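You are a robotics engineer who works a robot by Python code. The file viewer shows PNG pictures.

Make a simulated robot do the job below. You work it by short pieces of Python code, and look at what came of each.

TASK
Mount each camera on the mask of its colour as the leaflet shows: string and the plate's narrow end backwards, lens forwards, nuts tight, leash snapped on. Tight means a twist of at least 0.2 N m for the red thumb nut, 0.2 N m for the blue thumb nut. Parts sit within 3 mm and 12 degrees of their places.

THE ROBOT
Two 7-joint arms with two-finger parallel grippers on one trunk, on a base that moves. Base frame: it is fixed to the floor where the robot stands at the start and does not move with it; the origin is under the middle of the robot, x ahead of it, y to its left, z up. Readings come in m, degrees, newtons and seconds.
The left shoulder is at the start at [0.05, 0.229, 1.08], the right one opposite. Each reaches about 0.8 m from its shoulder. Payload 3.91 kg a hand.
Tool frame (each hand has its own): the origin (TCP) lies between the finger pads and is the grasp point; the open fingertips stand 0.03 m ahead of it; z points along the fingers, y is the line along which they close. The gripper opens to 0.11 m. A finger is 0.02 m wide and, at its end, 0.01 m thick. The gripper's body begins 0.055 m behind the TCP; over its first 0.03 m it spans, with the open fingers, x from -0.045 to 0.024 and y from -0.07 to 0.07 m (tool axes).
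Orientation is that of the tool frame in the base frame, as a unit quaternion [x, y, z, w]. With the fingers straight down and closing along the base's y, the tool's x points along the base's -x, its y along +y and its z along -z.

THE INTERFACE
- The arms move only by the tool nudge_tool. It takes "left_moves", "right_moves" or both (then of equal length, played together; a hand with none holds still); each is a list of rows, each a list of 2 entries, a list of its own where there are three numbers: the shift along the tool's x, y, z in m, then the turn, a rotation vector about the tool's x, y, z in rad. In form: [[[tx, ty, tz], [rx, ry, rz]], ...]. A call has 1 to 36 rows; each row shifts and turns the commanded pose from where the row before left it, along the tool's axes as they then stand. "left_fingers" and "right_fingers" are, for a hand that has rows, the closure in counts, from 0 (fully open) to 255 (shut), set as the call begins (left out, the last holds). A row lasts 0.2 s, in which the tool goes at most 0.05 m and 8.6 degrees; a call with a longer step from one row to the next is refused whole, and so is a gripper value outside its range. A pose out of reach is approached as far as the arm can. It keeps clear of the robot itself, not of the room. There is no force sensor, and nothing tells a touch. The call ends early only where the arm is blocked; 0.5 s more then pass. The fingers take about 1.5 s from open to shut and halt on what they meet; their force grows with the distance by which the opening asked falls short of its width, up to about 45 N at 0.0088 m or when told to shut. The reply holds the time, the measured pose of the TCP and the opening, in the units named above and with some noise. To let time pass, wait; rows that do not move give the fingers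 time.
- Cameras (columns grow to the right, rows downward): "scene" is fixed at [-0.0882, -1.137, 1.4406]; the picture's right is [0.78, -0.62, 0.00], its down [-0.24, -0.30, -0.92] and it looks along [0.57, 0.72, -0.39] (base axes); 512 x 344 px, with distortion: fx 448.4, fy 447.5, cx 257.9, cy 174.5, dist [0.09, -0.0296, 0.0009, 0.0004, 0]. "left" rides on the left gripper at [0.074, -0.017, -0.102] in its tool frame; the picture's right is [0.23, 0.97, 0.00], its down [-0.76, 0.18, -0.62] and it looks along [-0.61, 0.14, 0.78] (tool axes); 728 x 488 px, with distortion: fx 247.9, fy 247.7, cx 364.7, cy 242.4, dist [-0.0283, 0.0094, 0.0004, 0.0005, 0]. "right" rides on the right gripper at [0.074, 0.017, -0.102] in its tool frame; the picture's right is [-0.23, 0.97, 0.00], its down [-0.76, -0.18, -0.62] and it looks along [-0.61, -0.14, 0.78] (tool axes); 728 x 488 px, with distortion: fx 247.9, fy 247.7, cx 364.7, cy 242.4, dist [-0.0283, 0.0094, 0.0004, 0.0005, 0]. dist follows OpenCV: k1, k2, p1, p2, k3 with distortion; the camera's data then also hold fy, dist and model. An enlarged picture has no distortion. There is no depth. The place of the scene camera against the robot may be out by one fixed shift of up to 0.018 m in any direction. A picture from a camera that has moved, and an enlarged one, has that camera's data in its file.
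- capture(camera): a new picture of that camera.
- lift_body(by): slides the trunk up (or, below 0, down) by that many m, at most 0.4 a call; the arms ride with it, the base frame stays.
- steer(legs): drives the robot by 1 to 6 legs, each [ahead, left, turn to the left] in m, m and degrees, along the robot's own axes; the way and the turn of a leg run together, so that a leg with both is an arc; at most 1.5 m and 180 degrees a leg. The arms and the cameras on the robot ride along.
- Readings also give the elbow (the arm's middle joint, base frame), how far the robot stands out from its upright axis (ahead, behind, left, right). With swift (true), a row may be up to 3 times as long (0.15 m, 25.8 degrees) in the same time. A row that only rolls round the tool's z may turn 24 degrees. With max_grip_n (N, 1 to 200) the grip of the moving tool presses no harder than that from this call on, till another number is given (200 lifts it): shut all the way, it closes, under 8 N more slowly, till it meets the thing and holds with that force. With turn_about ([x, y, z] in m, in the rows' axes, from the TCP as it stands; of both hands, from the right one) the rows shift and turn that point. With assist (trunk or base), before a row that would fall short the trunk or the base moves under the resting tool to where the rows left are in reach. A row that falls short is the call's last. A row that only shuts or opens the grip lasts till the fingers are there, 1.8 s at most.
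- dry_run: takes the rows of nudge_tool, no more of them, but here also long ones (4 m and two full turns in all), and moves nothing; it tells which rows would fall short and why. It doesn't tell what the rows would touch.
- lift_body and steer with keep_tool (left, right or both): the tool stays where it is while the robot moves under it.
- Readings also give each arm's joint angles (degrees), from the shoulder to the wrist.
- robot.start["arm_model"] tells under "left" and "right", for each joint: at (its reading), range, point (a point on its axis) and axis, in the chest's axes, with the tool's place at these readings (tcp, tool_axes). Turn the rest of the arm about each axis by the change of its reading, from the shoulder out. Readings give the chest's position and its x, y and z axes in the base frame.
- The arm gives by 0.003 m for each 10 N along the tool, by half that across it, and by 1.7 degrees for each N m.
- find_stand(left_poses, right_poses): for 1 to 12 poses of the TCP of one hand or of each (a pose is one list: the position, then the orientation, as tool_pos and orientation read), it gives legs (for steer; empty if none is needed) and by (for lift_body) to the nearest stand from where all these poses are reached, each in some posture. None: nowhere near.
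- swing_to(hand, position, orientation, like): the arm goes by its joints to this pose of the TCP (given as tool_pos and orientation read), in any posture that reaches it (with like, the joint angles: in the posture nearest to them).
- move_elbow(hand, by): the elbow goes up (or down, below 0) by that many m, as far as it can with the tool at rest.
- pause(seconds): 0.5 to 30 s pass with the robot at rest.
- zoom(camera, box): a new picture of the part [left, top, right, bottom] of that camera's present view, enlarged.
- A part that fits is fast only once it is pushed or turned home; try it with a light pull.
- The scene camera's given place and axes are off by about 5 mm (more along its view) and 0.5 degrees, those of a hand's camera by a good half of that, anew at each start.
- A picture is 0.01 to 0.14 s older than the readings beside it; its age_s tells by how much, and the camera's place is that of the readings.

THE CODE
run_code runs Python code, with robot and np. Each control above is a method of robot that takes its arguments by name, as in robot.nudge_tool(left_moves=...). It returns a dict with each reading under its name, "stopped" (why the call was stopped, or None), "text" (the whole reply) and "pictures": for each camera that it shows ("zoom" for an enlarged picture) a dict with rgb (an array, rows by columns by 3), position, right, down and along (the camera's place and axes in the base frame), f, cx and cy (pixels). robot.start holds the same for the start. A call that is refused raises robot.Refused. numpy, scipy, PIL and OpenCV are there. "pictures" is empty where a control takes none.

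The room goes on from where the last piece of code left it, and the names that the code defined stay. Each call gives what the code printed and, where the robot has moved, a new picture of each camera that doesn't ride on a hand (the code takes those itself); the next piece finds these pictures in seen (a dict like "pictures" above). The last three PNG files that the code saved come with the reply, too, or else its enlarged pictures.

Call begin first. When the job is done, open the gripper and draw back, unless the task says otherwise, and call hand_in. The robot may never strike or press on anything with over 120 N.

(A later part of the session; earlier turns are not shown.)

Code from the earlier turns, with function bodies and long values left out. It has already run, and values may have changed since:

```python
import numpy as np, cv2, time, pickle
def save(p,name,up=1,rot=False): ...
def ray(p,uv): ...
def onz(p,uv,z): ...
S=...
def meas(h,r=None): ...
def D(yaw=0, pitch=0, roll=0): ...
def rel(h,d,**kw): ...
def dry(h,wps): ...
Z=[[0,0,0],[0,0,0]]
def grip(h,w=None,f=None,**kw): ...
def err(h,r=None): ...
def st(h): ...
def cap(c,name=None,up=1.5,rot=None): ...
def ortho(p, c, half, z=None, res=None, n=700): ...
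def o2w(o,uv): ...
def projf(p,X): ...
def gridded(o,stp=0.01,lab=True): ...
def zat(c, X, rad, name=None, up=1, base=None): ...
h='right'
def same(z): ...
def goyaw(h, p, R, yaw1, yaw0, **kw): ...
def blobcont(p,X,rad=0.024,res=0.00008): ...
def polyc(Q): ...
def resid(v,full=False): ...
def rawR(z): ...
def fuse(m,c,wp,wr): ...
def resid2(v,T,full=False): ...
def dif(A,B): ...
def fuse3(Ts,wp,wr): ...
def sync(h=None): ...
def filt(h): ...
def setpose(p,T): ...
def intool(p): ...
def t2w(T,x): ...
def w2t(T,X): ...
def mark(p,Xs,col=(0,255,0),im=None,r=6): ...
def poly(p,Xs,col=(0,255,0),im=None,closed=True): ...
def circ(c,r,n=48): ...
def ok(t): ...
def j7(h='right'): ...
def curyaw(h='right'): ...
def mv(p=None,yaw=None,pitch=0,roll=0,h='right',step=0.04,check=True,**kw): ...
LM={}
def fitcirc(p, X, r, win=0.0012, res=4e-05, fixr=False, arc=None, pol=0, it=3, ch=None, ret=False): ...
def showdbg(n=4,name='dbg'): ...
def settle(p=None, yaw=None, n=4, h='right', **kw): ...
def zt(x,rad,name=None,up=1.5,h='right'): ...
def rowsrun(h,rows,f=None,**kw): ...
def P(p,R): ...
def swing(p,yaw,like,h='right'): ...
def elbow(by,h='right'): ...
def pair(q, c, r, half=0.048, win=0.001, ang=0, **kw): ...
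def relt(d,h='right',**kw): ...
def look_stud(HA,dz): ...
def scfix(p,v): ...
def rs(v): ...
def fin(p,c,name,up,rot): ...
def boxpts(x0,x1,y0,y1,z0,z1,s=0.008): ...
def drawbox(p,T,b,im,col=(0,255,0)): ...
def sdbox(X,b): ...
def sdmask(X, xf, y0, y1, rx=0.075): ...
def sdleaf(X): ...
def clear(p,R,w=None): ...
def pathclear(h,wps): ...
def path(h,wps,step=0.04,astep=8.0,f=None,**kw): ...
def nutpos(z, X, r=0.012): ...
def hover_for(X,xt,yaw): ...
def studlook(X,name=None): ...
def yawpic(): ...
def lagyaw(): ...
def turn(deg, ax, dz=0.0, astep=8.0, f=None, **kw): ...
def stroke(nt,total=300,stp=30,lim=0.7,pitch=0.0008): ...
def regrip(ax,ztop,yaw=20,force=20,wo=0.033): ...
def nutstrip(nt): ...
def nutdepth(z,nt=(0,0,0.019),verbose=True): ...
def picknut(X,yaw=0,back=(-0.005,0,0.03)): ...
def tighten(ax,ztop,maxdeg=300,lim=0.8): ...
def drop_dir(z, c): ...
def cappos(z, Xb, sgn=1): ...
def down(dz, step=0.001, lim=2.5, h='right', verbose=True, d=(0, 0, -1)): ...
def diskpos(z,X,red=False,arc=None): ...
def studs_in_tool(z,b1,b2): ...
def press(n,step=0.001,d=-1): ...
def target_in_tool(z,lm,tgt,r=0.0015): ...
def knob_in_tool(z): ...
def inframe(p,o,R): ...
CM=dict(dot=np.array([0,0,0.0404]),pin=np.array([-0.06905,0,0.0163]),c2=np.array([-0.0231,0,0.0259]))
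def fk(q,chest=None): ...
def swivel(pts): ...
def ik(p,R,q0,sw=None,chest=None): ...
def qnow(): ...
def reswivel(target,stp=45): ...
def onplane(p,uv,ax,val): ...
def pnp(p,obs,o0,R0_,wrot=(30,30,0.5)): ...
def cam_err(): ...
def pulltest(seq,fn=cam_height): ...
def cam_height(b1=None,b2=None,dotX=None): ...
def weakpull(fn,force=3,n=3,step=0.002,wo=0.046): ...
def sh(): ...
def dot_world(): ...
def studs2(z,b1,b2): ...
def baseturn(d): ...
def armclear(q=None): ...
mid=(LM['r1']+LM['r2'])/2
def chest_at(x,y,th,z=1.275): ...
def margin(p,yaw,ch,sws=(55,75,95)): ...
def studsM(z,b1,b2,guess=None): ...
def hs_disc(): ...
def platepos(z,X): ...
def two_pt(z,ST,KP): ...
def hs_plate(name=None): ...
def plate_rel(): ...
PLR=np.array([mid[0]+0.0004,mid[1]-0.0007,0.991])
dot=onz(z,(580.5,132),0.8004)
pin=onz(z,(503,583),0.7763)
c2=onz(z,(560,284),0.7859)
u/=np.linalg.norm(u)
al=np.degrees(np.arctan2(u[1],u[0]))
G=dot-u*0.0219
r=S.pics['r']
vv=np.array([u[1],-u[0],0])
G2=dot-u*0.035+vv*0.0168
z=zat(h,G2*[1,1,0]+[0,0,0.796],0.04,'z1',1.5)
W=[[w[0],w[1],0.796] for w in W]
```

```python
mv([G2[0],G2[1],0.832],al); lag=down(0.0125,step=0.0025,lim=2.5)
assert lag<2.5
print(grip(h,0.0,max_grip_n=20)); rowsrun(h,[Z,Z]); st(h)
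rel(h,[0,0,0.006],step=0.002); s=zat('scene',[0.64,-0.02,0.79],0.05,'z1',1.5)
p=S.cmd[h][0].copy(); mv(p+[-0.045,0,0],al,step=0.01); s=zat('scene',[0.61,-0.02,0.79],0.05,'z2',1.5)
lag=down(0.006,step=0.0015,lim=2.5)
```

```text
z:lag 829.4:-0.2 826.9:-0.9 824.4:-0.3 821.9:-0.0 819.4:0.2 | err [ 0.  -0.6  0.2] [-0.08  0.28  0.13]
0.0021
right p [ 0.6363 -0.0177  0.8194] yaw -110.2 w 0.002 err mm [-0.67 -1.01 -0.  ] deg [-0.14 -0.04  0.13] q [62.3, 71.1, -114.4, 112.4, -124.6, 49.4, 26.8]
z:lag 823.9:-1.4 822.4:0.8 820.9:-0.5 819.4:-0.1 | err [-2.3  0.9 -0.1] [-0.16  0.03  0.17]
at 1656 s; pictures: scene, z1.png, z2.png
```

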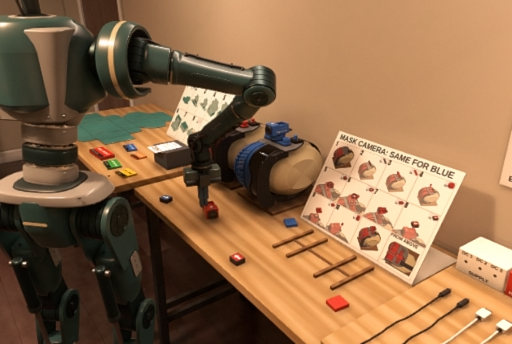

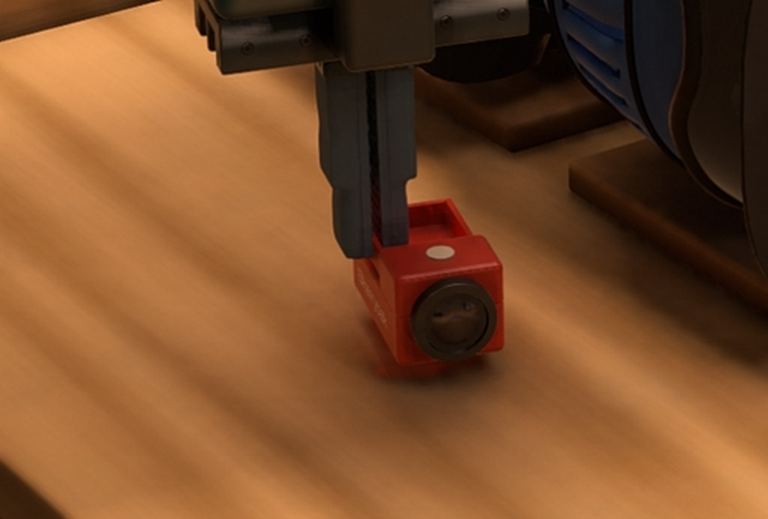

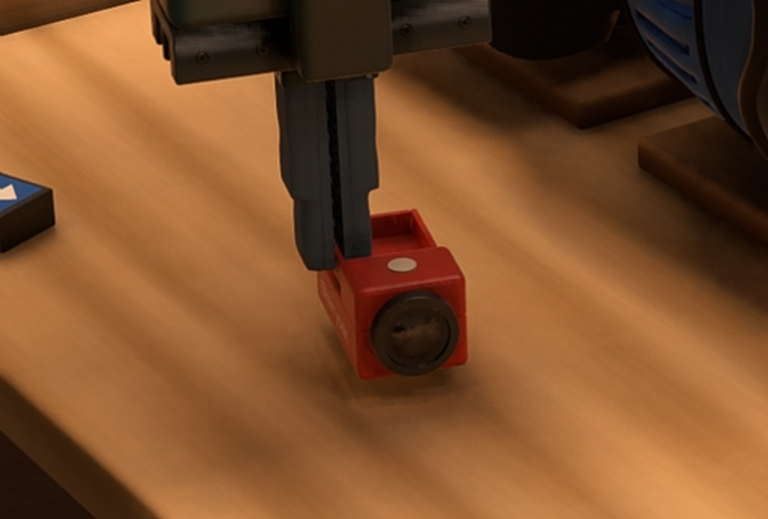

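```python
rel(h,[0,0,-0.0007]); grip(h,0.012); rel(h,[0,0,0.02],step=0.007); S.free=True; S.n[h]=2
dot0=dot+[-0.0453,0,0]; G=dot0-u*0.0219
grip(h,0.052); settle([G[0],G[1],0.85],al,n=2)
z=zat(h,G*[1,1,0]+[0,0,0.79],0.05,'z1',1.5)
def campose(z,dot0,u,zf):
    # zf: height of the foot; returns dot, unit vector to the lens
    d=fitcirc(z,[dot0[0],dot0[1],zf+0.0404],0.005,win=0.002,pol=-1,ch=[0,1,1]); d=fitcirc(z,d[0],0.005,win=0.0005,pol=-1,ch=[0,1,1])
    pg=d[0]-u*0.06905; pg[2]=zf+0.0163
    p_=fitcirc(z,pg,0.0013,win=0.001,pol=-1); uu=(d[0]-p_[0])*[1,1,0]; L=np.linalg.norm(uu); print('dot',d,'pin',p_,'L %.2f'%(L*1000),'az %.2f'%np.degrees(np.arctan2(uu[1],uu[0])))
    return d[0],uu/L
dot1,u1=campose(z,dot0,u,0.76); showdbg(2)
```

```text
dot (array([ 0.5947, -0.0554,  0.8004]), np.float64(0.005002467278676898), np.float64(1.0)) pin (array([0.6187, 0.0093, 0.7763]), np.float64(0.00013333333333245823), np.float64(1.0)) L 69.05 az -110.37
at 1661 s; pictures: scene, z1.png, dbg.png
```

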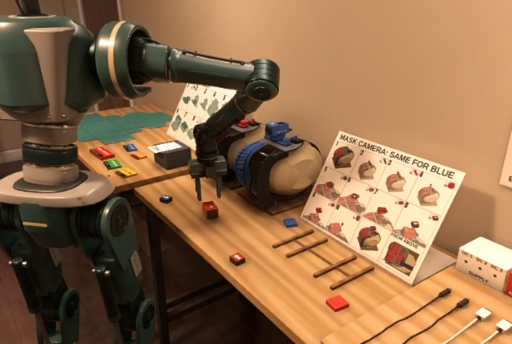

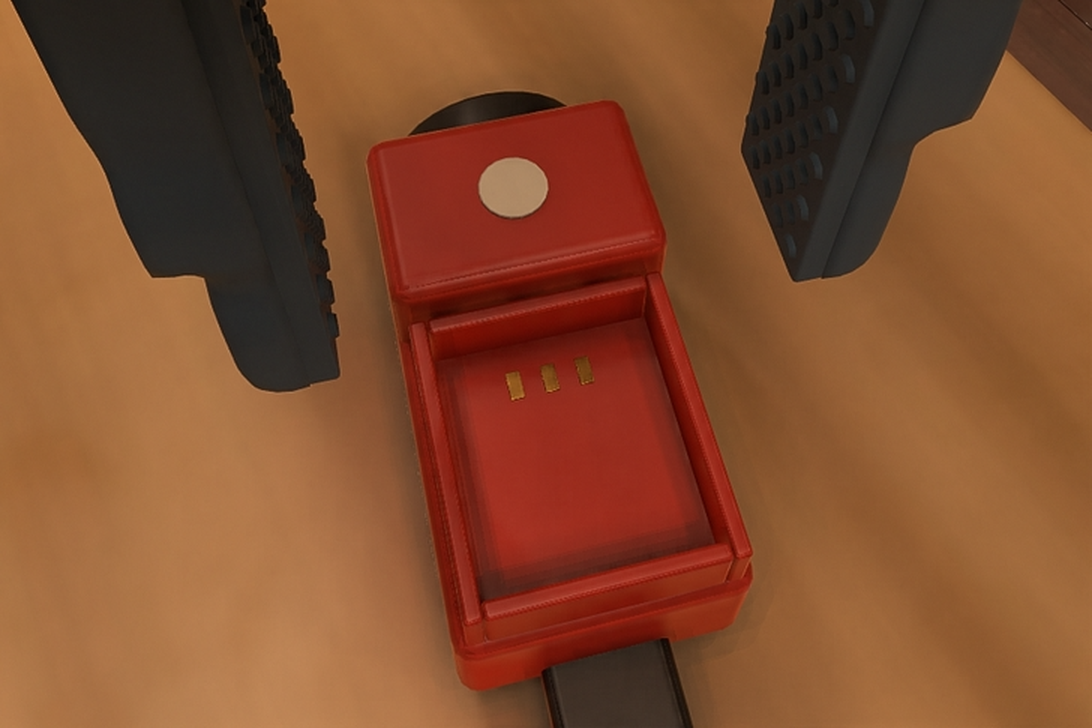

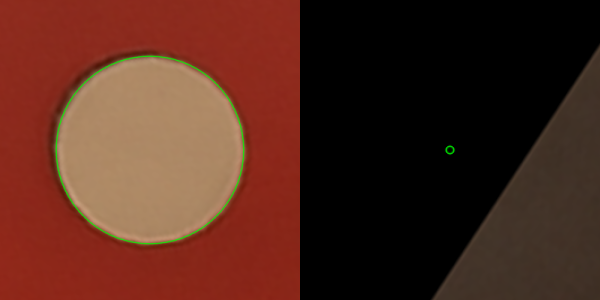

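```python
c2=onz(z,(549,378),0.7859); uu=(dot1-c2)*[1,1,0]; print(np.linalg.norm(uu),np.degrees(np.arctan2(uu[1],uu[0])))
G=dot1-u*0.0219; print(clear(np.array([G[0],G[1],0.802]),D(al),0.052))
mv([G[0],G[1],0.835],al); lag=down(0.033,step=0.0055,lim=2.6); assert lag<2.6
print(grip(h,0.0,max_grip_n=30)); rowsrun(h,[Z,Z]); st(h)
rel(h,[0,0,0.012],step=0.004); S.free=True; S.n[h]=2; rel(h,[0,0,0.05],step=0.015)
z=zt([0.012,0,0.015],0.055,'z1'); q=intool(z)
d=fitcirc(q,[-0.0219,0,0.0016],0.005,win=0.002,pol=-1,ch=[0,1,1]); d=fitcirc(q,d[0],0.005,win=0.0005,pol=-1,ch=[0,1,1]); print(d)
p_=fitcirc(q,[d[0][0]+0.06905,0,0.0257],0.0013,win=0.001,pol=-1); print(p_); showdbg(2)
```

```text
0.023217296939878646 -110.56202971230695
(np.float64(0.044067310307020116), 'blue')
z:lag 829.5:-0.4 824.0:-0.5 818.5:-0.0 813.0:1.0 807.5:-0.0 802.0:0.1 | err [-0.6  0.7  0.1] [-0.12  0.02 -0.18]
0.0395
right p [ 0.6014 -0.0337  0.802 ] yaw -110.0 w 0.0395 err mm [-0.67  0.63 -0.  ] deg [-0.21 -0.04  0.48] q [57.7, 71.3, -116.5, 115.2, -133.9, 47.4, 34.7]
(array([-0.0222, -0.0001,  0.0016]), np.float64(0.005005784944331103), np.float64(0.975))
(array([0.0472, 0.0002, 0.0257]), np.float64(0.0015556268535544253), np.float64(0.9916666666666667))
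at 1669 s; pictures: scene, z1.png, dbg.png
```

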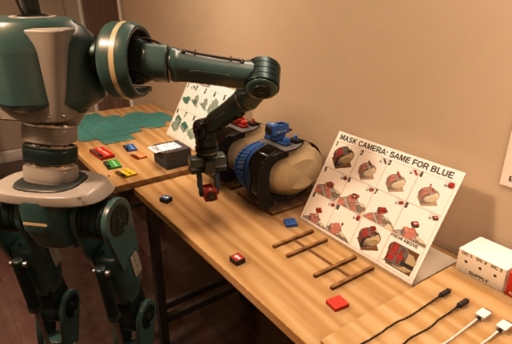

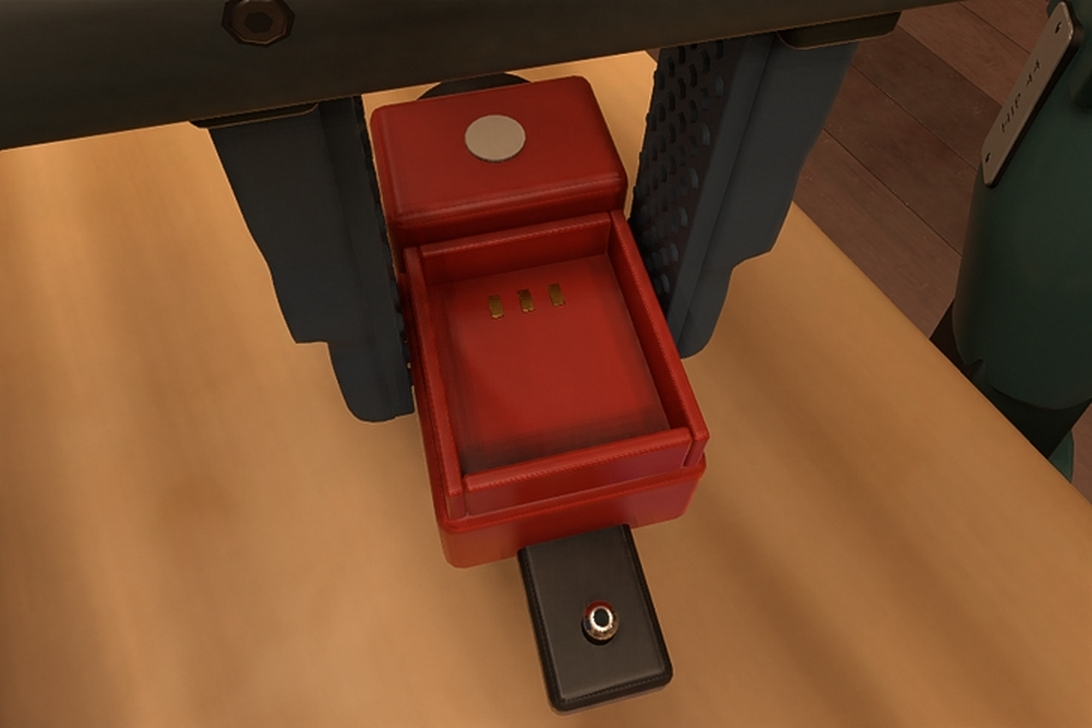

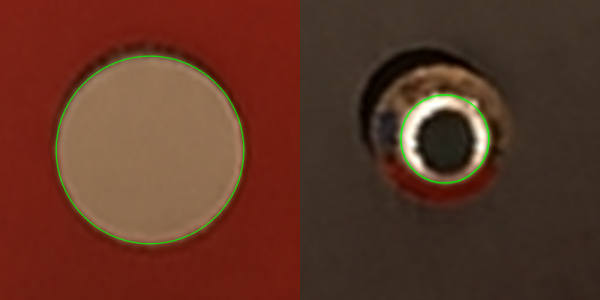

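```python
FTR=np.array([-0.0003,0.0,0.042]); yc=-182.6
mv([0.62,0.02,0.97],-120,step=0.03); mv([0.68,0.10,1.10],-150,step=0.03); print(armclear(),swivel(fk(qnow())[2]))
mv([0.80,0.16,1.11],yc,step=0.03); print(armclear(),swivel(fk(qnow())[2])); st(h)
if not 55<swivel(fk(qnow())[2])<100: reswivel(80)
pc=hover_for(PLR,FTR,yc); print(pc)
mv(pc+[0,0,0.04],yc,step=0.02); settle(pc+[0,0,0.010],yc); st(h)
def hs_cam(name=None,b1=None,b2=None,PL=None,FT_=None):
    b1=LM['r1'] if b1 is None else b1; b2=LM['r2'] if b2 is None else b2; PL=PLR if PL is None else PL; FT_=FTR if FT_ is None else FT_
    z=zt([0.0,0,0.03],0.055,name); M,qq,an=studsM(z,b1,b2); q=intool(z)
    tg=M+S.cmd[h][1].T@(PL-(b1+b2)/2)
    d=fitcirc(q,FT_+[-0.0219,0,-0.0404],0.005,win=0.001,pol=-1,ch=[0,1,1])
    return np.array([*((tg-FT_)*1000),qq,an,d[0][0]*1000,d[0][1]*1000,d[1]*1000])
print(hs_cam('z1').round(2))
```

```text
0.207 91.98059819545527
0.19 93.87467207461025
right p [0.7974 0.1578 1.1104] yaw 177.4 w 0.0395 err mm [-2.17 -1.83  0.33] deg [ 0.29  0.09 -0.03] q [89.7, 51.1, -84.8, 83.8, -90.5, 94.7, 75.5]
[0.871  0.1734 1.033 ]
right p [0.8717 0.1737 1.0432] yaw 177.4 w 0.0395 err mm [0.59 0.26 0.17] deg [-0.1  -0.19 -0.03] q [83.8, 41.2, -86.4, 58.9, -94.0, 87.1, 60.4]
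[ -0.14   1.15  10.36   1.   -89.31 -22.23  -0.06   5.  ]
at 1678 s; pictures: scene, z1.png
```

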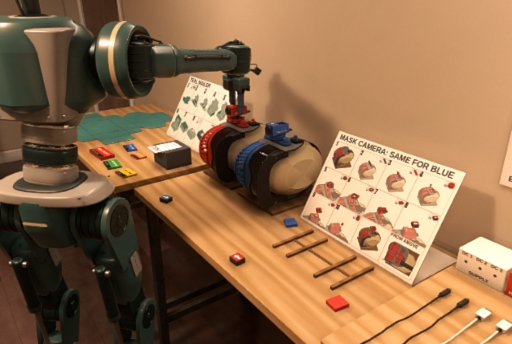

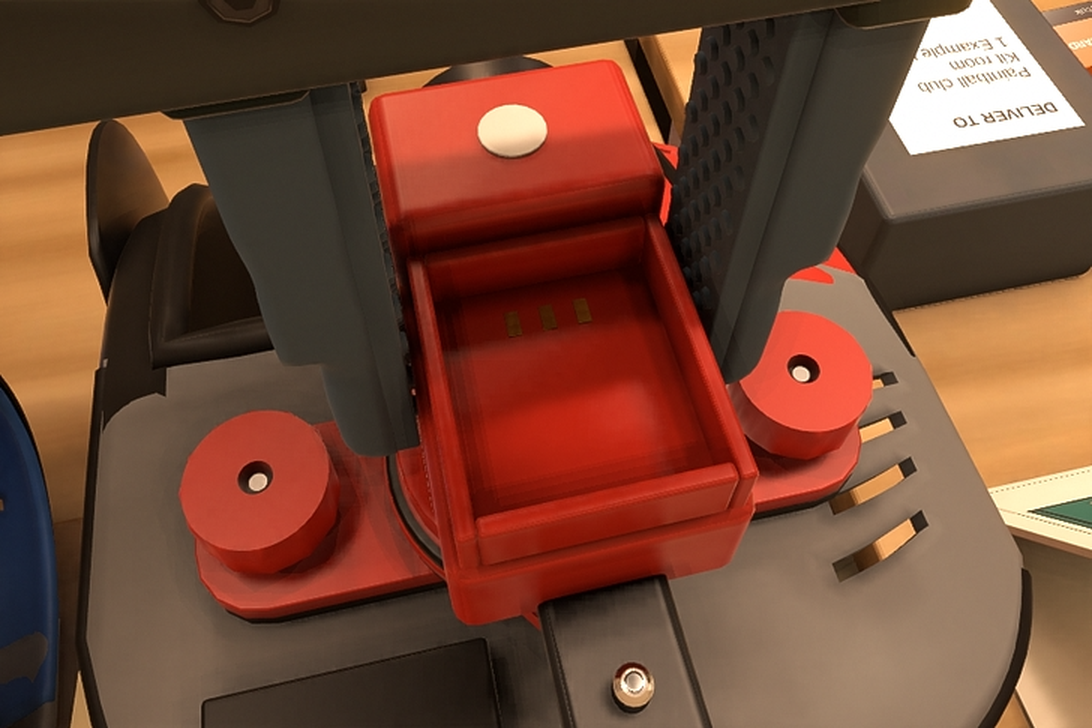

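```python
S.free=False; relt([0,0.001,0.005]); e=hs_cam(); print(e.round(2))
for k in range(3):
    if np.hypot(e[0],e[1])<0.35: break
    relt([e[0]/1000*0.8,e[1]/1000*0.8,0]); e=hs_cam(); print(e.round(2))
pulltest([-1.5,-1,-1,-1,-0.7,-0.7,-0.7,-0.7,-1,-1,-1,-1],hs_cam); z=zt([0.0,0,0.03],0.055,'z1',1)
```

```text
[ -0.14  -0.17   4.92   1.   -89.28 -22.24  -0.06   5.  ]
cmd 1036.5 read 1036.6 lag 0.1 [ -0.17  -0.28   3.54   1.   -89.31 -22.25  -0.07   5.01]
cmd 1035.5 read 1036.5 lag 1.0 [ -0.13  -0.26   3.51   1.   -89.3  -22.25  -0.08   5.  ]
cmd 1034.5 read 1035.5 lag 1.0 [ -0.26  -0.21   1.77   1.   -89.3  -22.24  -0.07   5.  ]
cmd 1033.5 read 1033.0 lag -0.5 [ -0.35  -0.16   0.79   1.   -89.31 -22.25  -0.07   5.01]
cmd 1032.8 read 1033.0 lag 0.2 [ -0.3   -0.15   0.74   1.   -89.3  -22.27  -0.07   5.  ]
cmd 1032.1 read 1033.0 lag 0.9 [ -0.27  -0.14   0.72   1.   -89.31 -22.24  -0.06   5.  ]
cmd 1031.4 read 1033.0 lag 1.6 [ -0.2   -0.15   0.68   1.   -89.31 -22.23  -0.07   5.  ]
cmd 1030.7 read 1033.2 lag 2.5 [  0.17  -0.04   0.89   1.   -89.32 -22.24  -0.07   5.  ]
cmd 1029.7 read 1033.2 lag 3.5 [  0.17  -0.04   0.93   1.   -89.32 -22.22  -0.06   5.  ]
cmd 1028.7 read 1033.2 lag 4.5 [  0.13  -0.04   0.92   1.   -89.34 -22.26  -0.06   5.01]
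cmd 1027.7 read 1033.2 lag 5.5 [  0.17  -0.01   0.91   1.   -89.34 -22.25  -0.05   5.  ]
cmd 1026.7 read 1033.2 lag 6.5 [  0.16  -0.02   0.91   1.   -89.34 -22.25  -0.06   5.01]
at 1684 s; pictures: scene, z1.png
```

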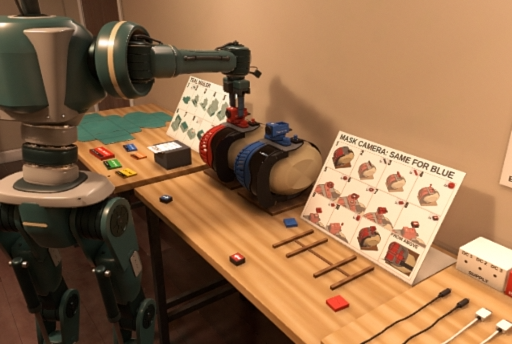

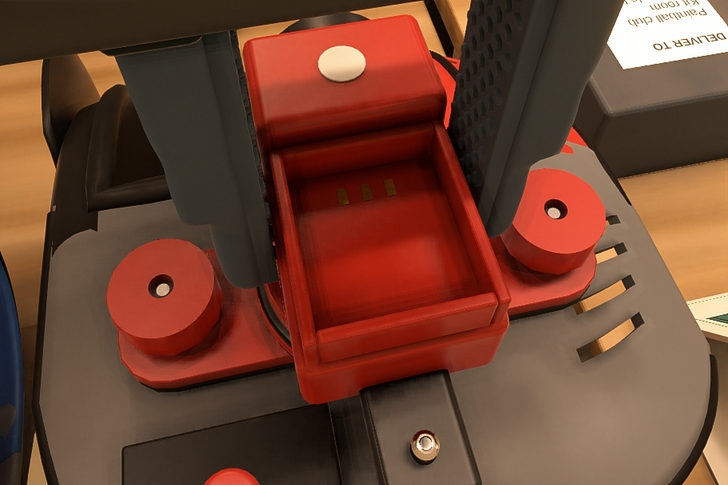

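```python
rel(h,[0,0,0.0035]); rel(h,[0,0,0.002]); grip(h,0.05,max_grip_n=20); rel(h,[0,0,0.02],step=0.007); S.free=True; S.n[h]=2; rel(h,[0,0,0.025],step=0.015)
S.extra['redcam']=(0.82,0.93,0.145,0.20,0.98,1.04)
settle([PLR[0]+0.01,PLR[1],1.078],yc,n=2)
z=zt([0.005,0,0.06],0.06,'z1'); M,qq,an=studsM(z,LM['r1'],LM['r2']); off=t2w(z['T'],M)-mid; print(off*1000,qq)
dR,uR=campose(z,PLR+[-0.0219,0.001,0]+off,np.array([-1,0.045,0]),0.9903+off[2]); dR=dR-off; print(dR,uR)
o=ortho(z,[0.885+off[0],0.173+off[1],1.0265+off[2]],(0.05,0.035),n=900); save(gridded(o),'o.png')
s=zat('scene',[0.87,0.05,1.0],0.11,'z2',2)
```

```text
[-0.2281 -0.0773  0.4013] 1.0
dot (array([0.8475, 0.1746, 1.0311]), np.float64(0.0050442127071028235), np.float64(1.0)) pin (array([0.9172, 0.1709, 1.007 ]), np.float64(0.001458803683987998), np.float64(0.6833333333333333)) L 69.83 az 176.89
[0.8477 0.1747 1.0307] [-0.9985  0.0542  0.    ]
at 1689 s; pictures: scene, z1.png, o.png, z2.png
```

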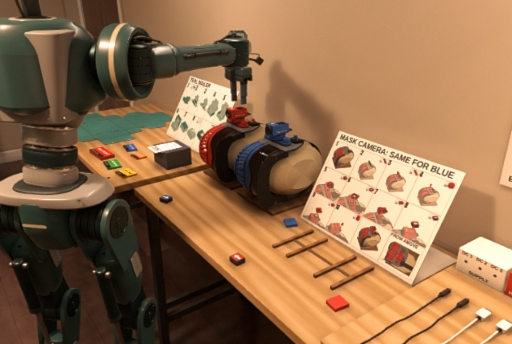

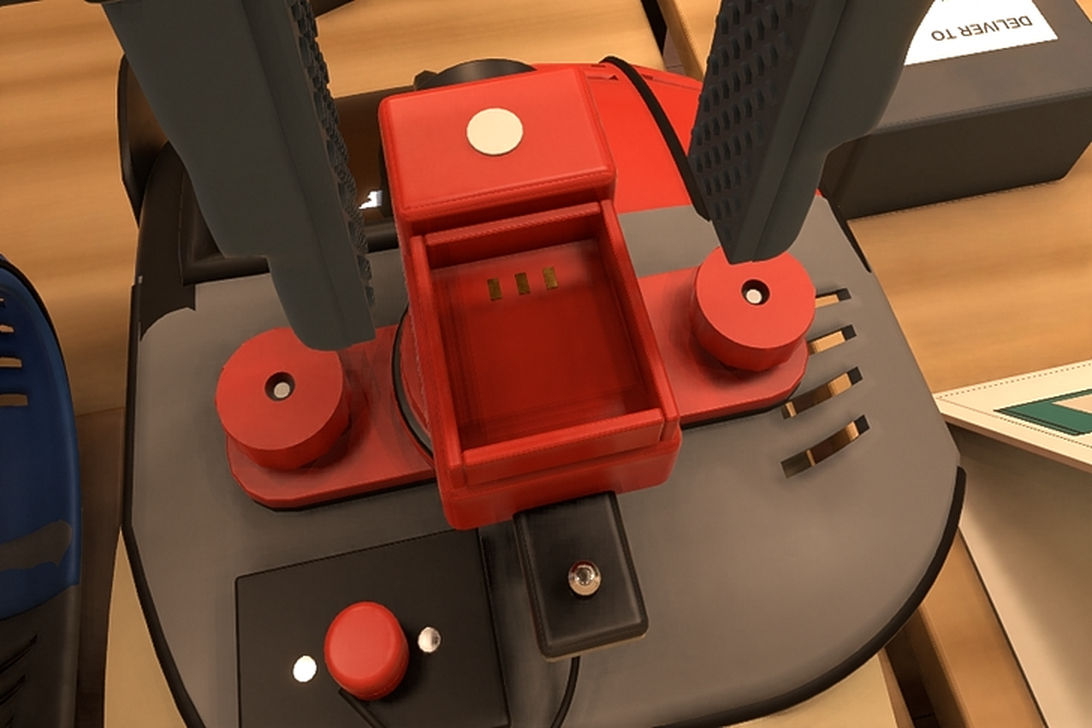

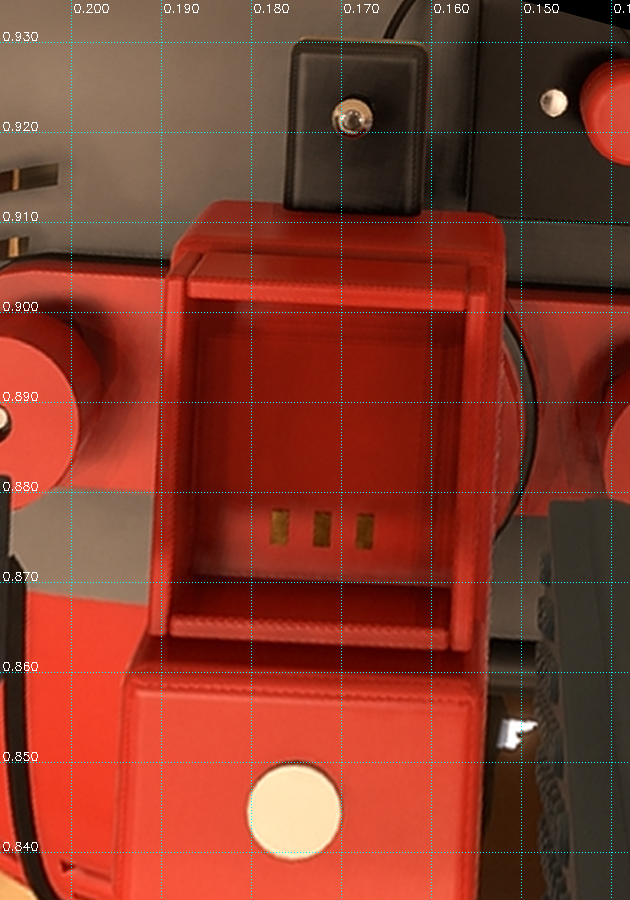

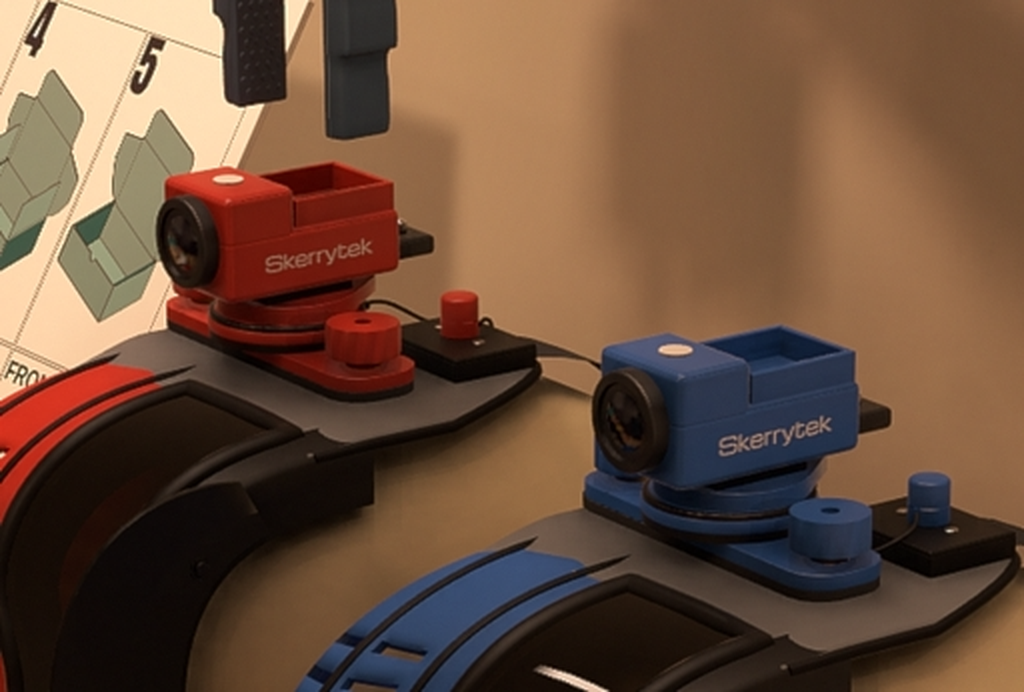

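```python
grip(h,0.042)
mv([0.82,0.15,1.11],yc); mv([0.70,-0.05,1.10],-200); print(armclear(),swivel(fk(qnow())[2])); st(h)
t=dry(h,[(np.array([0.64,-0.22,1.0]),D(-235)),(np.array([0.5121,-0.3035,0.86]),D(-270)),(np.array([0.5121,-0.3035,0.80]),D(-270))]); print(t)
if ok(t):
    mv([0.64,-0.22,1.0],-235); mv([0.5121,-0.3035,0.87],-270); settle([0.5121,-0.3035,0.835],-270,n=2); st(h); print(armclear(),swivel(fk(qnow())[2]))
    z=zat(h,[0.5121,-0.3035,0.7763],0.035,'z1',1.5); o=ortho(z,[0.5121,-0.3035,0.7763],0.028,n=840); save(gridded(o),'o.png')
```

```text
0.219 91.61154577678647
right p [ 0.7    -0.0513  1.0979] yaw 160.3 w 0.0416 err mm [ 0.   -1.08 -1.75] deg [-0.03 -0.19  0.25] q [87.7, 95.4, -84.0, 124.9, -87.9, 93.0, 89.4]
every row is in reach
right p [ 0.5118 -0.304   0.8356] yaw 89.8 w 0.0416 err mm [-0.3 -0.5  0.6] deg [ 0.   -0.16 -0.24] q [73.4, 124.9, -146.1, 116.8, -128.7, 25.7, 141.8]
0.2 27.93779504882317
at 1699 s; pictures: scene, z1.png, o.png
```

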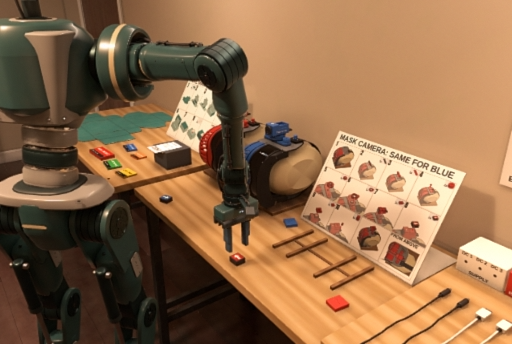

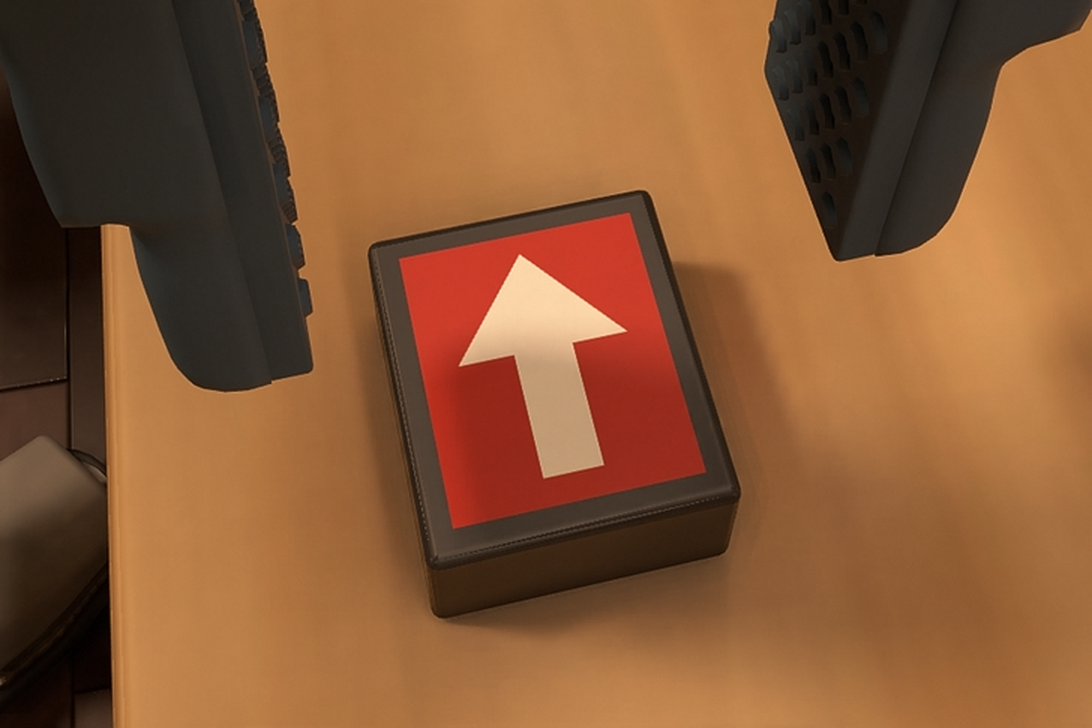

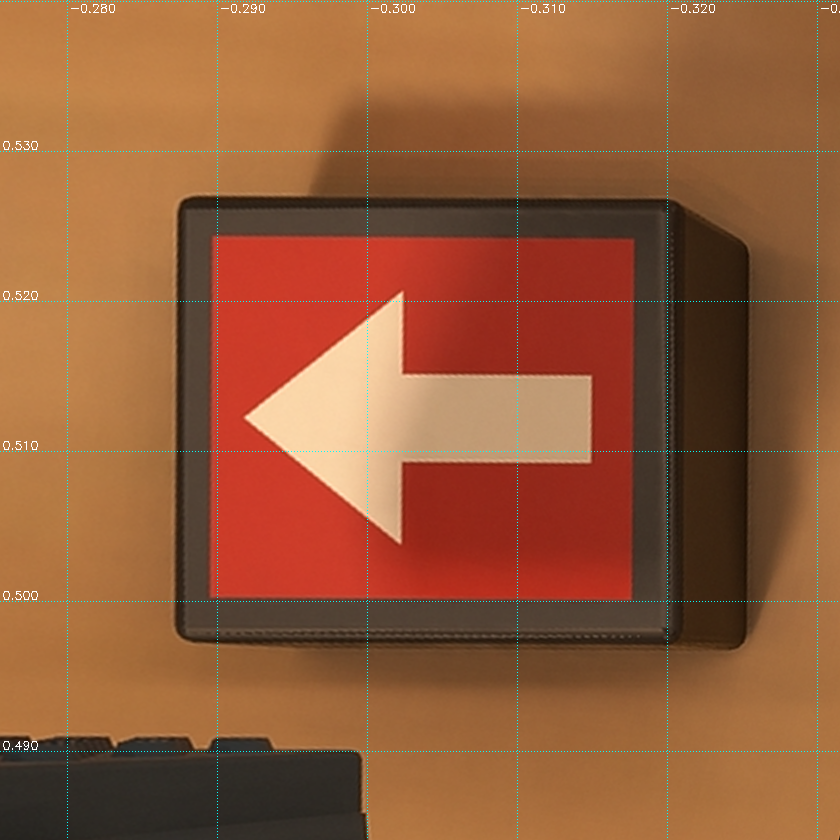

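```python
def label(z,X,red=True,half=0.022):
    o=ortho(z,X,half,res=0.00005); im=cv2.GaussianBlur(o['rgb'].astype(np.float32),(0,0),1.5); R_,G_,B_=im[...,0],im[...,1],im[...,2]
    m=((R_-G_)/(R_+G_+10)>0.33) if red else ((B_-R_)/(R_+B_+10)>0.05)
    m=cv2.morphologyEx(m.astype(np.uint8),cv2.MORPH_OPEN,np.ones((7,7),np.uint8))
    cs,_=cv2.findContours(m,cv2.RETR_EXTERNAL,cv2.CHAIN_APPROX_NONE); cs=[c for c in cs if cv2.pointPolygonTest(c,(o['W']/2,o['H']/2),False)>0]; c=max(cs,key=cv2.contourArea)
    (cu,cv_),(w_,h_),an=cv2.minAreaRect(c); bx=cv2.boxPoints(((cu,cv_),(w_,h_),an)); Pw=np.array([o2w(o,b) for b in bx]); e=[Pw[1]-Pw[0],Pw[2]-Pw[1]]; e=max(e,key=np.linalg.norm)
    dbg=o['rgb'].copy(); cv2.polylines(dbg,[bx.astype(np.int32)],True,(0,255,0),2); S.dbg.append(cv2.resize(dbg,(300,300)))
    return o2w(o,(cu,cv_)),np.degrees(np.arctan2(e[1],e[0]))%180,max(w_,h_)*0.05,min(w_,h_)*0.05
b=label(z,[0.5121,-0.3035,0.7763]); print(b); BP=b[0]; yb=b[1]-360
mv([BP[0],BP[1],0.815],yb); lag=down(0.0137,step=0.00274,lim=2.6); assert lag<2.6
print(grip(h,0.0,max_grip_n=30)); rowsrun(h,[Z,Z]); st(h)
rel(h,[0,0,0.012],step=0.004); S.free=True; S.n[h]=2; rel(h,[0,0,0.04],step=0.015)
z=zt([0,0,0.028],0.035,'z1'); print(label(intool(z),[0,0,0.025])); showdbg(2)
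```

```text
(array([ 0.5122, -0.3036,  0.7763]), np.float64(89.62139793486406), 28.237048339843753, 24.22722625732422)
Traceback (most recent call last):
  File "code197", line 10, in <module>
    mv([BP[0],BP[1],0.815],yb); lag=down(0.0137,step=0.00274,lim=2.6); assert lag<2.6
    ~~^^^^^^^^^^^^^^^^^^^^^^^^
RuntimeError: right hand would fall short: row 1 (row 1: joint 3, 7 at its end (1 is at the shoulder); short by 0.004 m and 0.0 degrees; another posture of the arm reaches the last pose; with assist the robot looks for a place from which the rows are in reach)
at 1699 s; pictures: scene
```

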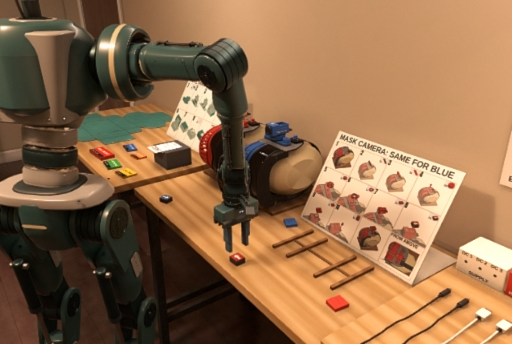

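```python
mv([0.56,-0.26,0.95],-260); baseturn(-14); print(swivel(fk(qnow())[2]))
mv([BP[0],BP[1],0.87],yb); settle([BP[0],BP[1],0.825],yb,n=2); st(h); print(armclear(),swivel(fk(qnow())[2]))
z=zat(h,BP,0.035,None,1.5); b=label(z,BP); print(b); BP=(BP+2*b[0])/3
print(dry(h,[(np.array([BP[0],BP[1],0.80]),D(yb))]))
```

```text
steer None [0.2003, 0.0645, 26.5]
right p [ 0.4729 -0.3371  0.9498] yaw 86.2 w 0.0416 err mm [0. 0. 0.] deg [0. 0. 0.] q [52.9, 132.1, -110.7, 132.4, -106.2, 38.1, 123.3]
41.35593952235866
right p [ 0.5117 -0.3027  0.8244] yaw 89.2 w 0.0416 err mm [-0.51  0.93 -0.6 ] deg [-0.24  0.08 -0.43] q [62.1, 102.1, -130.1, 116.9, -130.6, 30.5, 153.4]
0.195 33.236739953920434
(array([ 0.5115, -0.3038,  0.7763]), np.float64(89.50178757867596), 28.113284301757815, 24.146478271484376)
every row is in reach
at 1705 s; pictures: scene, 4363_zoom.png
```

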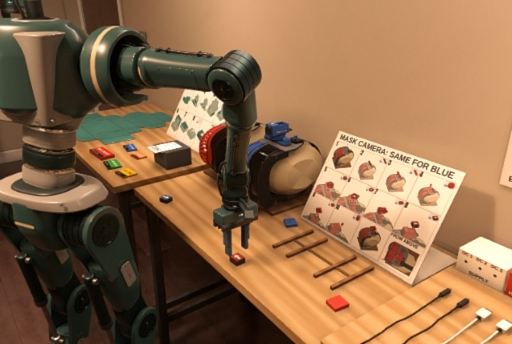

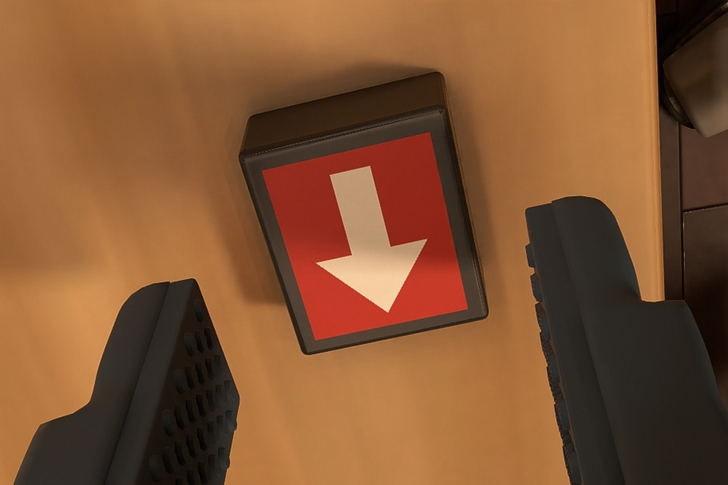

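```python
mv([BP[0],BP[1],0.815],yb); lag=down(0.0137,step=0.00274,lim=2.6); assert lag<2.6
print(grip(h,0.0,max_grip_n=30)); rowsrun(h,[Z,Z]); st(h)
rel(h,[0,0,0.012],step=0.004); S.free=True; S.n[h]=2; rel(h,[0,0,0.04],step=0.015)
z=zt([0,0,0.028],0.035,'z1'); print(label(intool(z),[0,0,0.025])); showdbg(2)
```

```text
z:lag 812.3:0.3 809.6:-0.7 806.9:0.4 804.1:-0.2 801.4:0.8 | err [ 0.2 -0.2  0.8] [-0.18  0.22  0.02]
0.0289
right p [ 0.5106 -0.3027  0.8009] yaw 89.7 w 0.0289 err mm [-0.76  0.67 -0.48] deg [-0.18  0.06  0.02] q [62.4, 96.8, -134.4, 112.9, -135.5, 26.7, 160.2]
(array([0.0007, 0.0001, 0.025 ]), np.float64(179.85782517325015), 28.117773437500002, 24.142852783203125)
at 1712 s; pictures: scene, z1.png, dbg.png
```

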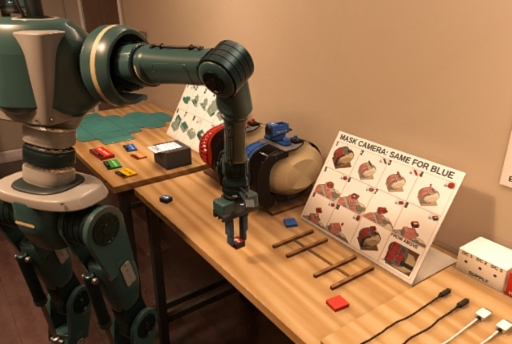

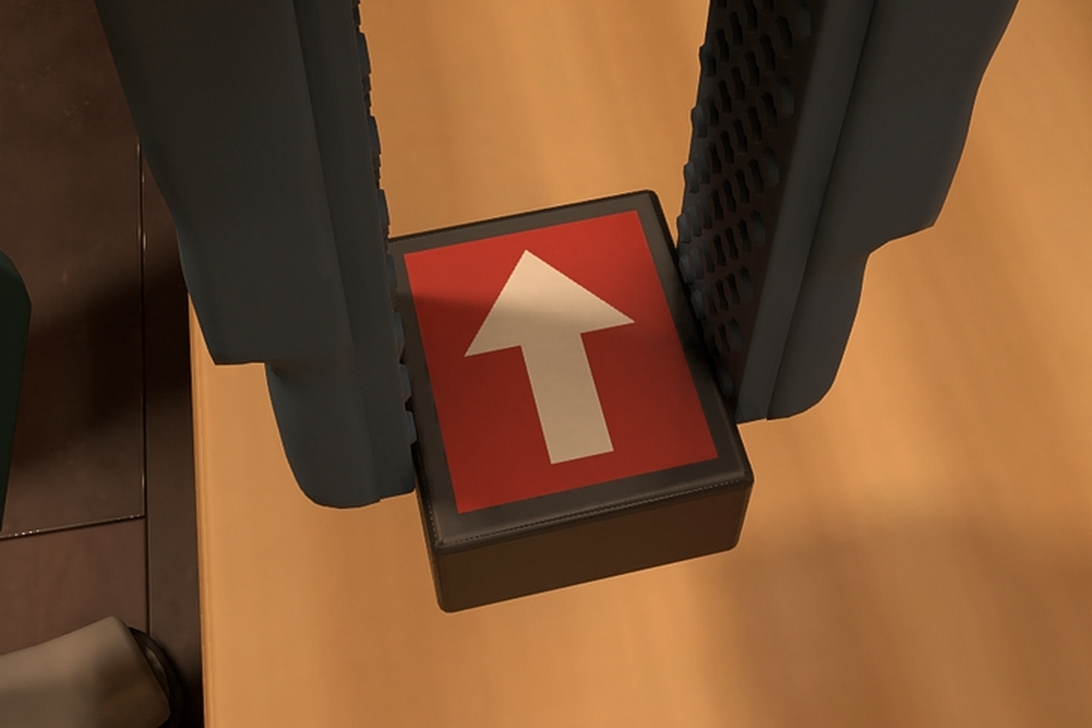

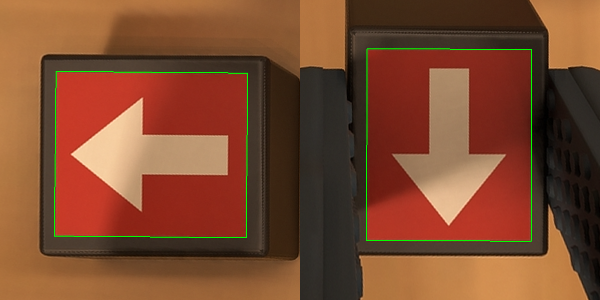

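```python
BT=np.array([0.0006,0.0001,0.0251]); uR=np.array([np.cos(np.radians(177.3)),np.sin(np.radians(177.3)),0])
BAYR=PLR-uR*0.0130; BAYR[2]=1.0177; print(BAYR)
mv([0.58,-0.25,0.98],-240,step=0.03); mv([0.66,-0.18,1.12],-215,step=0.03); baseturn(14); print(swivel(fk(qnow())[2]))
mv([0.80,0.14,1.13],yc,step=0.03); print(armclear(),swivel(fk(qnow())[2])); st(h)
if not 55<swivel(fk(qnow())[2])<100: reswivel(80)
pb=hover_for(BAYR,BT+[0,0,0.0163],yc); print(pb)
mv(pb+[0,0,0.05],yc,step=0.02); settle(pb+[0,0,0.018],yc); st(h)
def hs_bat(name=None,b1=None,b2=None,BAY=None,red=True):
    b1=LM['r1'] if b1 is None else b1; b2=LM['r2'] if b2 is None else b2; BAY=BAYR if BAY is None else BAY
    z=zt([0.0,0,0.05],0.06,name); M,qq,an=studsM(z,b1,b2); q=intool(z); S.M=M; S.z=z
    tg=M+S.cmd[h][1].T@(BAY-(b1+b2)/2); L=label(q,BT,red)
    return np.array([*((tg-BT-[0,0,0.0163])*1000),qq,an,L[0][0]*1000,L[0][1]*1000,L[2]])
print(hs_bat('z1').round(2))
def drawbay(name,b1,b2,BAY,u_):
    z=S.z; q=intool(z); R=S.cmd[h][1]; v_=np.array([-u_[1],u_[0],0]); im=None
    for hu,hv in ((0.0196,0.0178),(0.0176,0.0158)):
        W=[S.M+R.T@(BAY+[0,0,0.0101]+u_*a*hu+v_*b*hv-(b1+b2)/2) for a,b in ((1,1),(1,-1),(-1,-1),(-1,1))]; im=poly(q,W,im=im)
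    save(im,name+'.png')
drawbay('z1',LM['r1'],LM['r2'],BAYR,uR)
```

```text
[0.8837 0.1728 1.0177]
steer None [0.1987, 0.06, 40.2]
right p [ 0.7045 -0.0622  1.1193] yaw 158.8 w 0.0289 err mm [0. 0. 0.] deg [0. 0. 0.] q [68.2, 97.5, -62.1, 123.5, -84.1, 93.7, 88.3]
90.70732743429767
0.162 106.88065430987457
right p [0.7999 0.1409 1.1294] yaw 177.3 w 0.0289 err mm [-0.05  0.45 -0.3 ] deg [-0.11  0.06 -0.07] q [78.6, 51.7, -64.7, 85.9, -98.5, 105.7, 74.3]
-> 80 [ 108.   53. -108.   86.  -79.   87.   74.]
right p [0.7995 0.141  1.1298] yaw 177.6 w 0.0289 err mm [0. 0. 0.] deg [0. 0. 0.] q [106.3, 53.2, -104.6, 85.8, -80.4, 89.2, 73.9]
[0.8831 0.1729 1.0591]
right p [0.8839 0.1728 1.0772] yaw 177.5 w 0.0289 err mm [ 0.82 -0.11  0.1 ] deg [ 0.11 -0.    0.08] q [96.4, 39.4, -104.6, 54.7, -79.8, 84.3, 56.7]
[ -0.24   0.1   17.87   1.   -89.05   0.9    0.1   28.45]
at 1725 s; pictures: scene, z1.png
```

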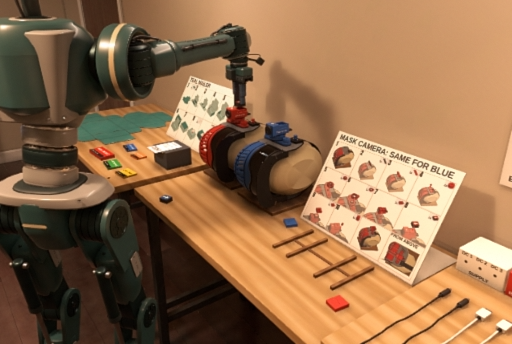

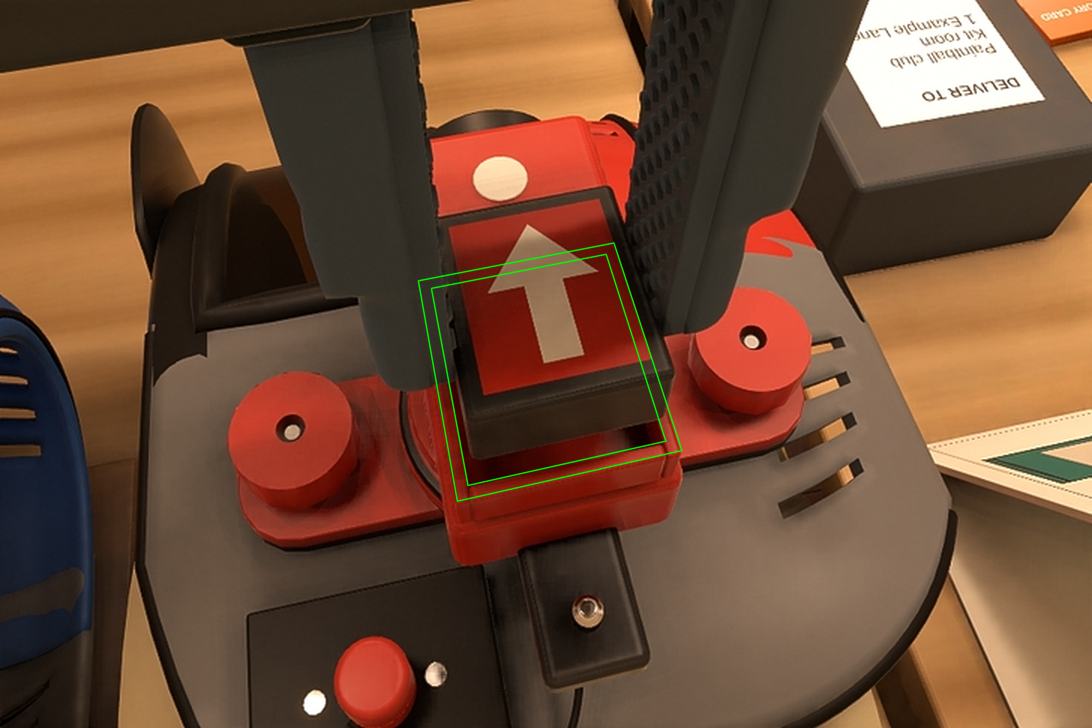

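```python
S.free=False; relt([-0.0002,0,0.005]); e=hs_bat(); print(e.round(2))
for k in range(3):
    if np.hypot(e[0],e[1])<0.35: break
    relt([e[0]/1000*0.8,e[1]/1000*0.8,0]); e=hs_bat(); print(e.round(2))
def pressin(seq,fn,maxlag=6.0):
    for d in seq:
        rel(h,[0,0,d/1000]); lg=err(h)[0][2]; print('cmd %.1f read %.1f lag %.1f'%(S.cmd[h][0][2]*1000,meas(h)[0][2]*1000,lg),fn().round(2))
        if lg>maxlag: break
pressin([-1.5,-1.5,-1.5,-2,-2,-2,-1.5,-1,-0.7,-0.7,-0.7,-0.7,-1,-1,-1,-1],hs_bat,4.5); z=zt([0.0,0,0.03],0.04,'z1')
```

```text
[ -0.37   0.04  13.     1.   -89.06   0.87   0.1   28.5 ]
[ -0.29   0.09  12.99   1.   -89.06   0.9    0.07  28.53]
cmd 1070.6 read 1070.3 lag -0.3 [ -0.32   0.1   11.86   1.   -89.06   0.9    0.08  28.45]
cmd 1069.1 read 1069.1 lag -0.0 [ -0.2    0.07  10.41   1.   -89.06   0.9    0.08  28.45]
cmd 1067.6 read 1069.1 lag 1.5 [  0.06  -0.06   9.37   1.   -89.06   0.88   0.08  28.5 ]
cmd 1065.6 read 1066.2 lag 0.6 [  0.11  -0.01   7.93   1.   -89.06   0.9    0.1   28.45]
cmd 1063.6 read 1064.7 lag 1.1 [  0.04   0.02   6.71   1.   -89.04   0.87   0.08  28.5 ]
cmd 1061.6 read 1063.4 lag 1.8 [  0.     0.02   5.61   1.   -89.11   0.9    0.1   28.45]
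cmd 1060.1 read 1063.2 lag 3.1 [ -0.02   0.06   4.92   1.   -89.07   0.87   0.1   28.5 ]
cmd 1059.1 read 1062.9 lag 3.8 [ -0.06   0.08   4.6    1.   -89.06   0.87   0.1   28.5 ]
cmd 1058.4 read 1060.6 lag 2.2 [  0.     0.01   2.44   1.   -89.15   0.88   0.1   28.5 ]
cmd 1057.7 read 1060.1 lag 2.4 [ -0.02   0.01   1.76   1.   -89.07   0.9    0.04  28.51]
cmd 1057.0 read 1060.0 lag 3.0 [ -0.04   0.05   1.58   1.   -89.07   0.87   0.1   28.5 ]
cmd 1056.3 read 1060.3 lag 4.0 [ -0.02   0.     0.44   1.   -89.05   0.9    0.05  28.45]
cmd 1055.3 read 1060.3 lag 5.0 [ -0.07  -0.03   0.36   1.   -89.07   0.87   0.08  28.5 ]
at 1732 s; pictures: scene, z1.png
```

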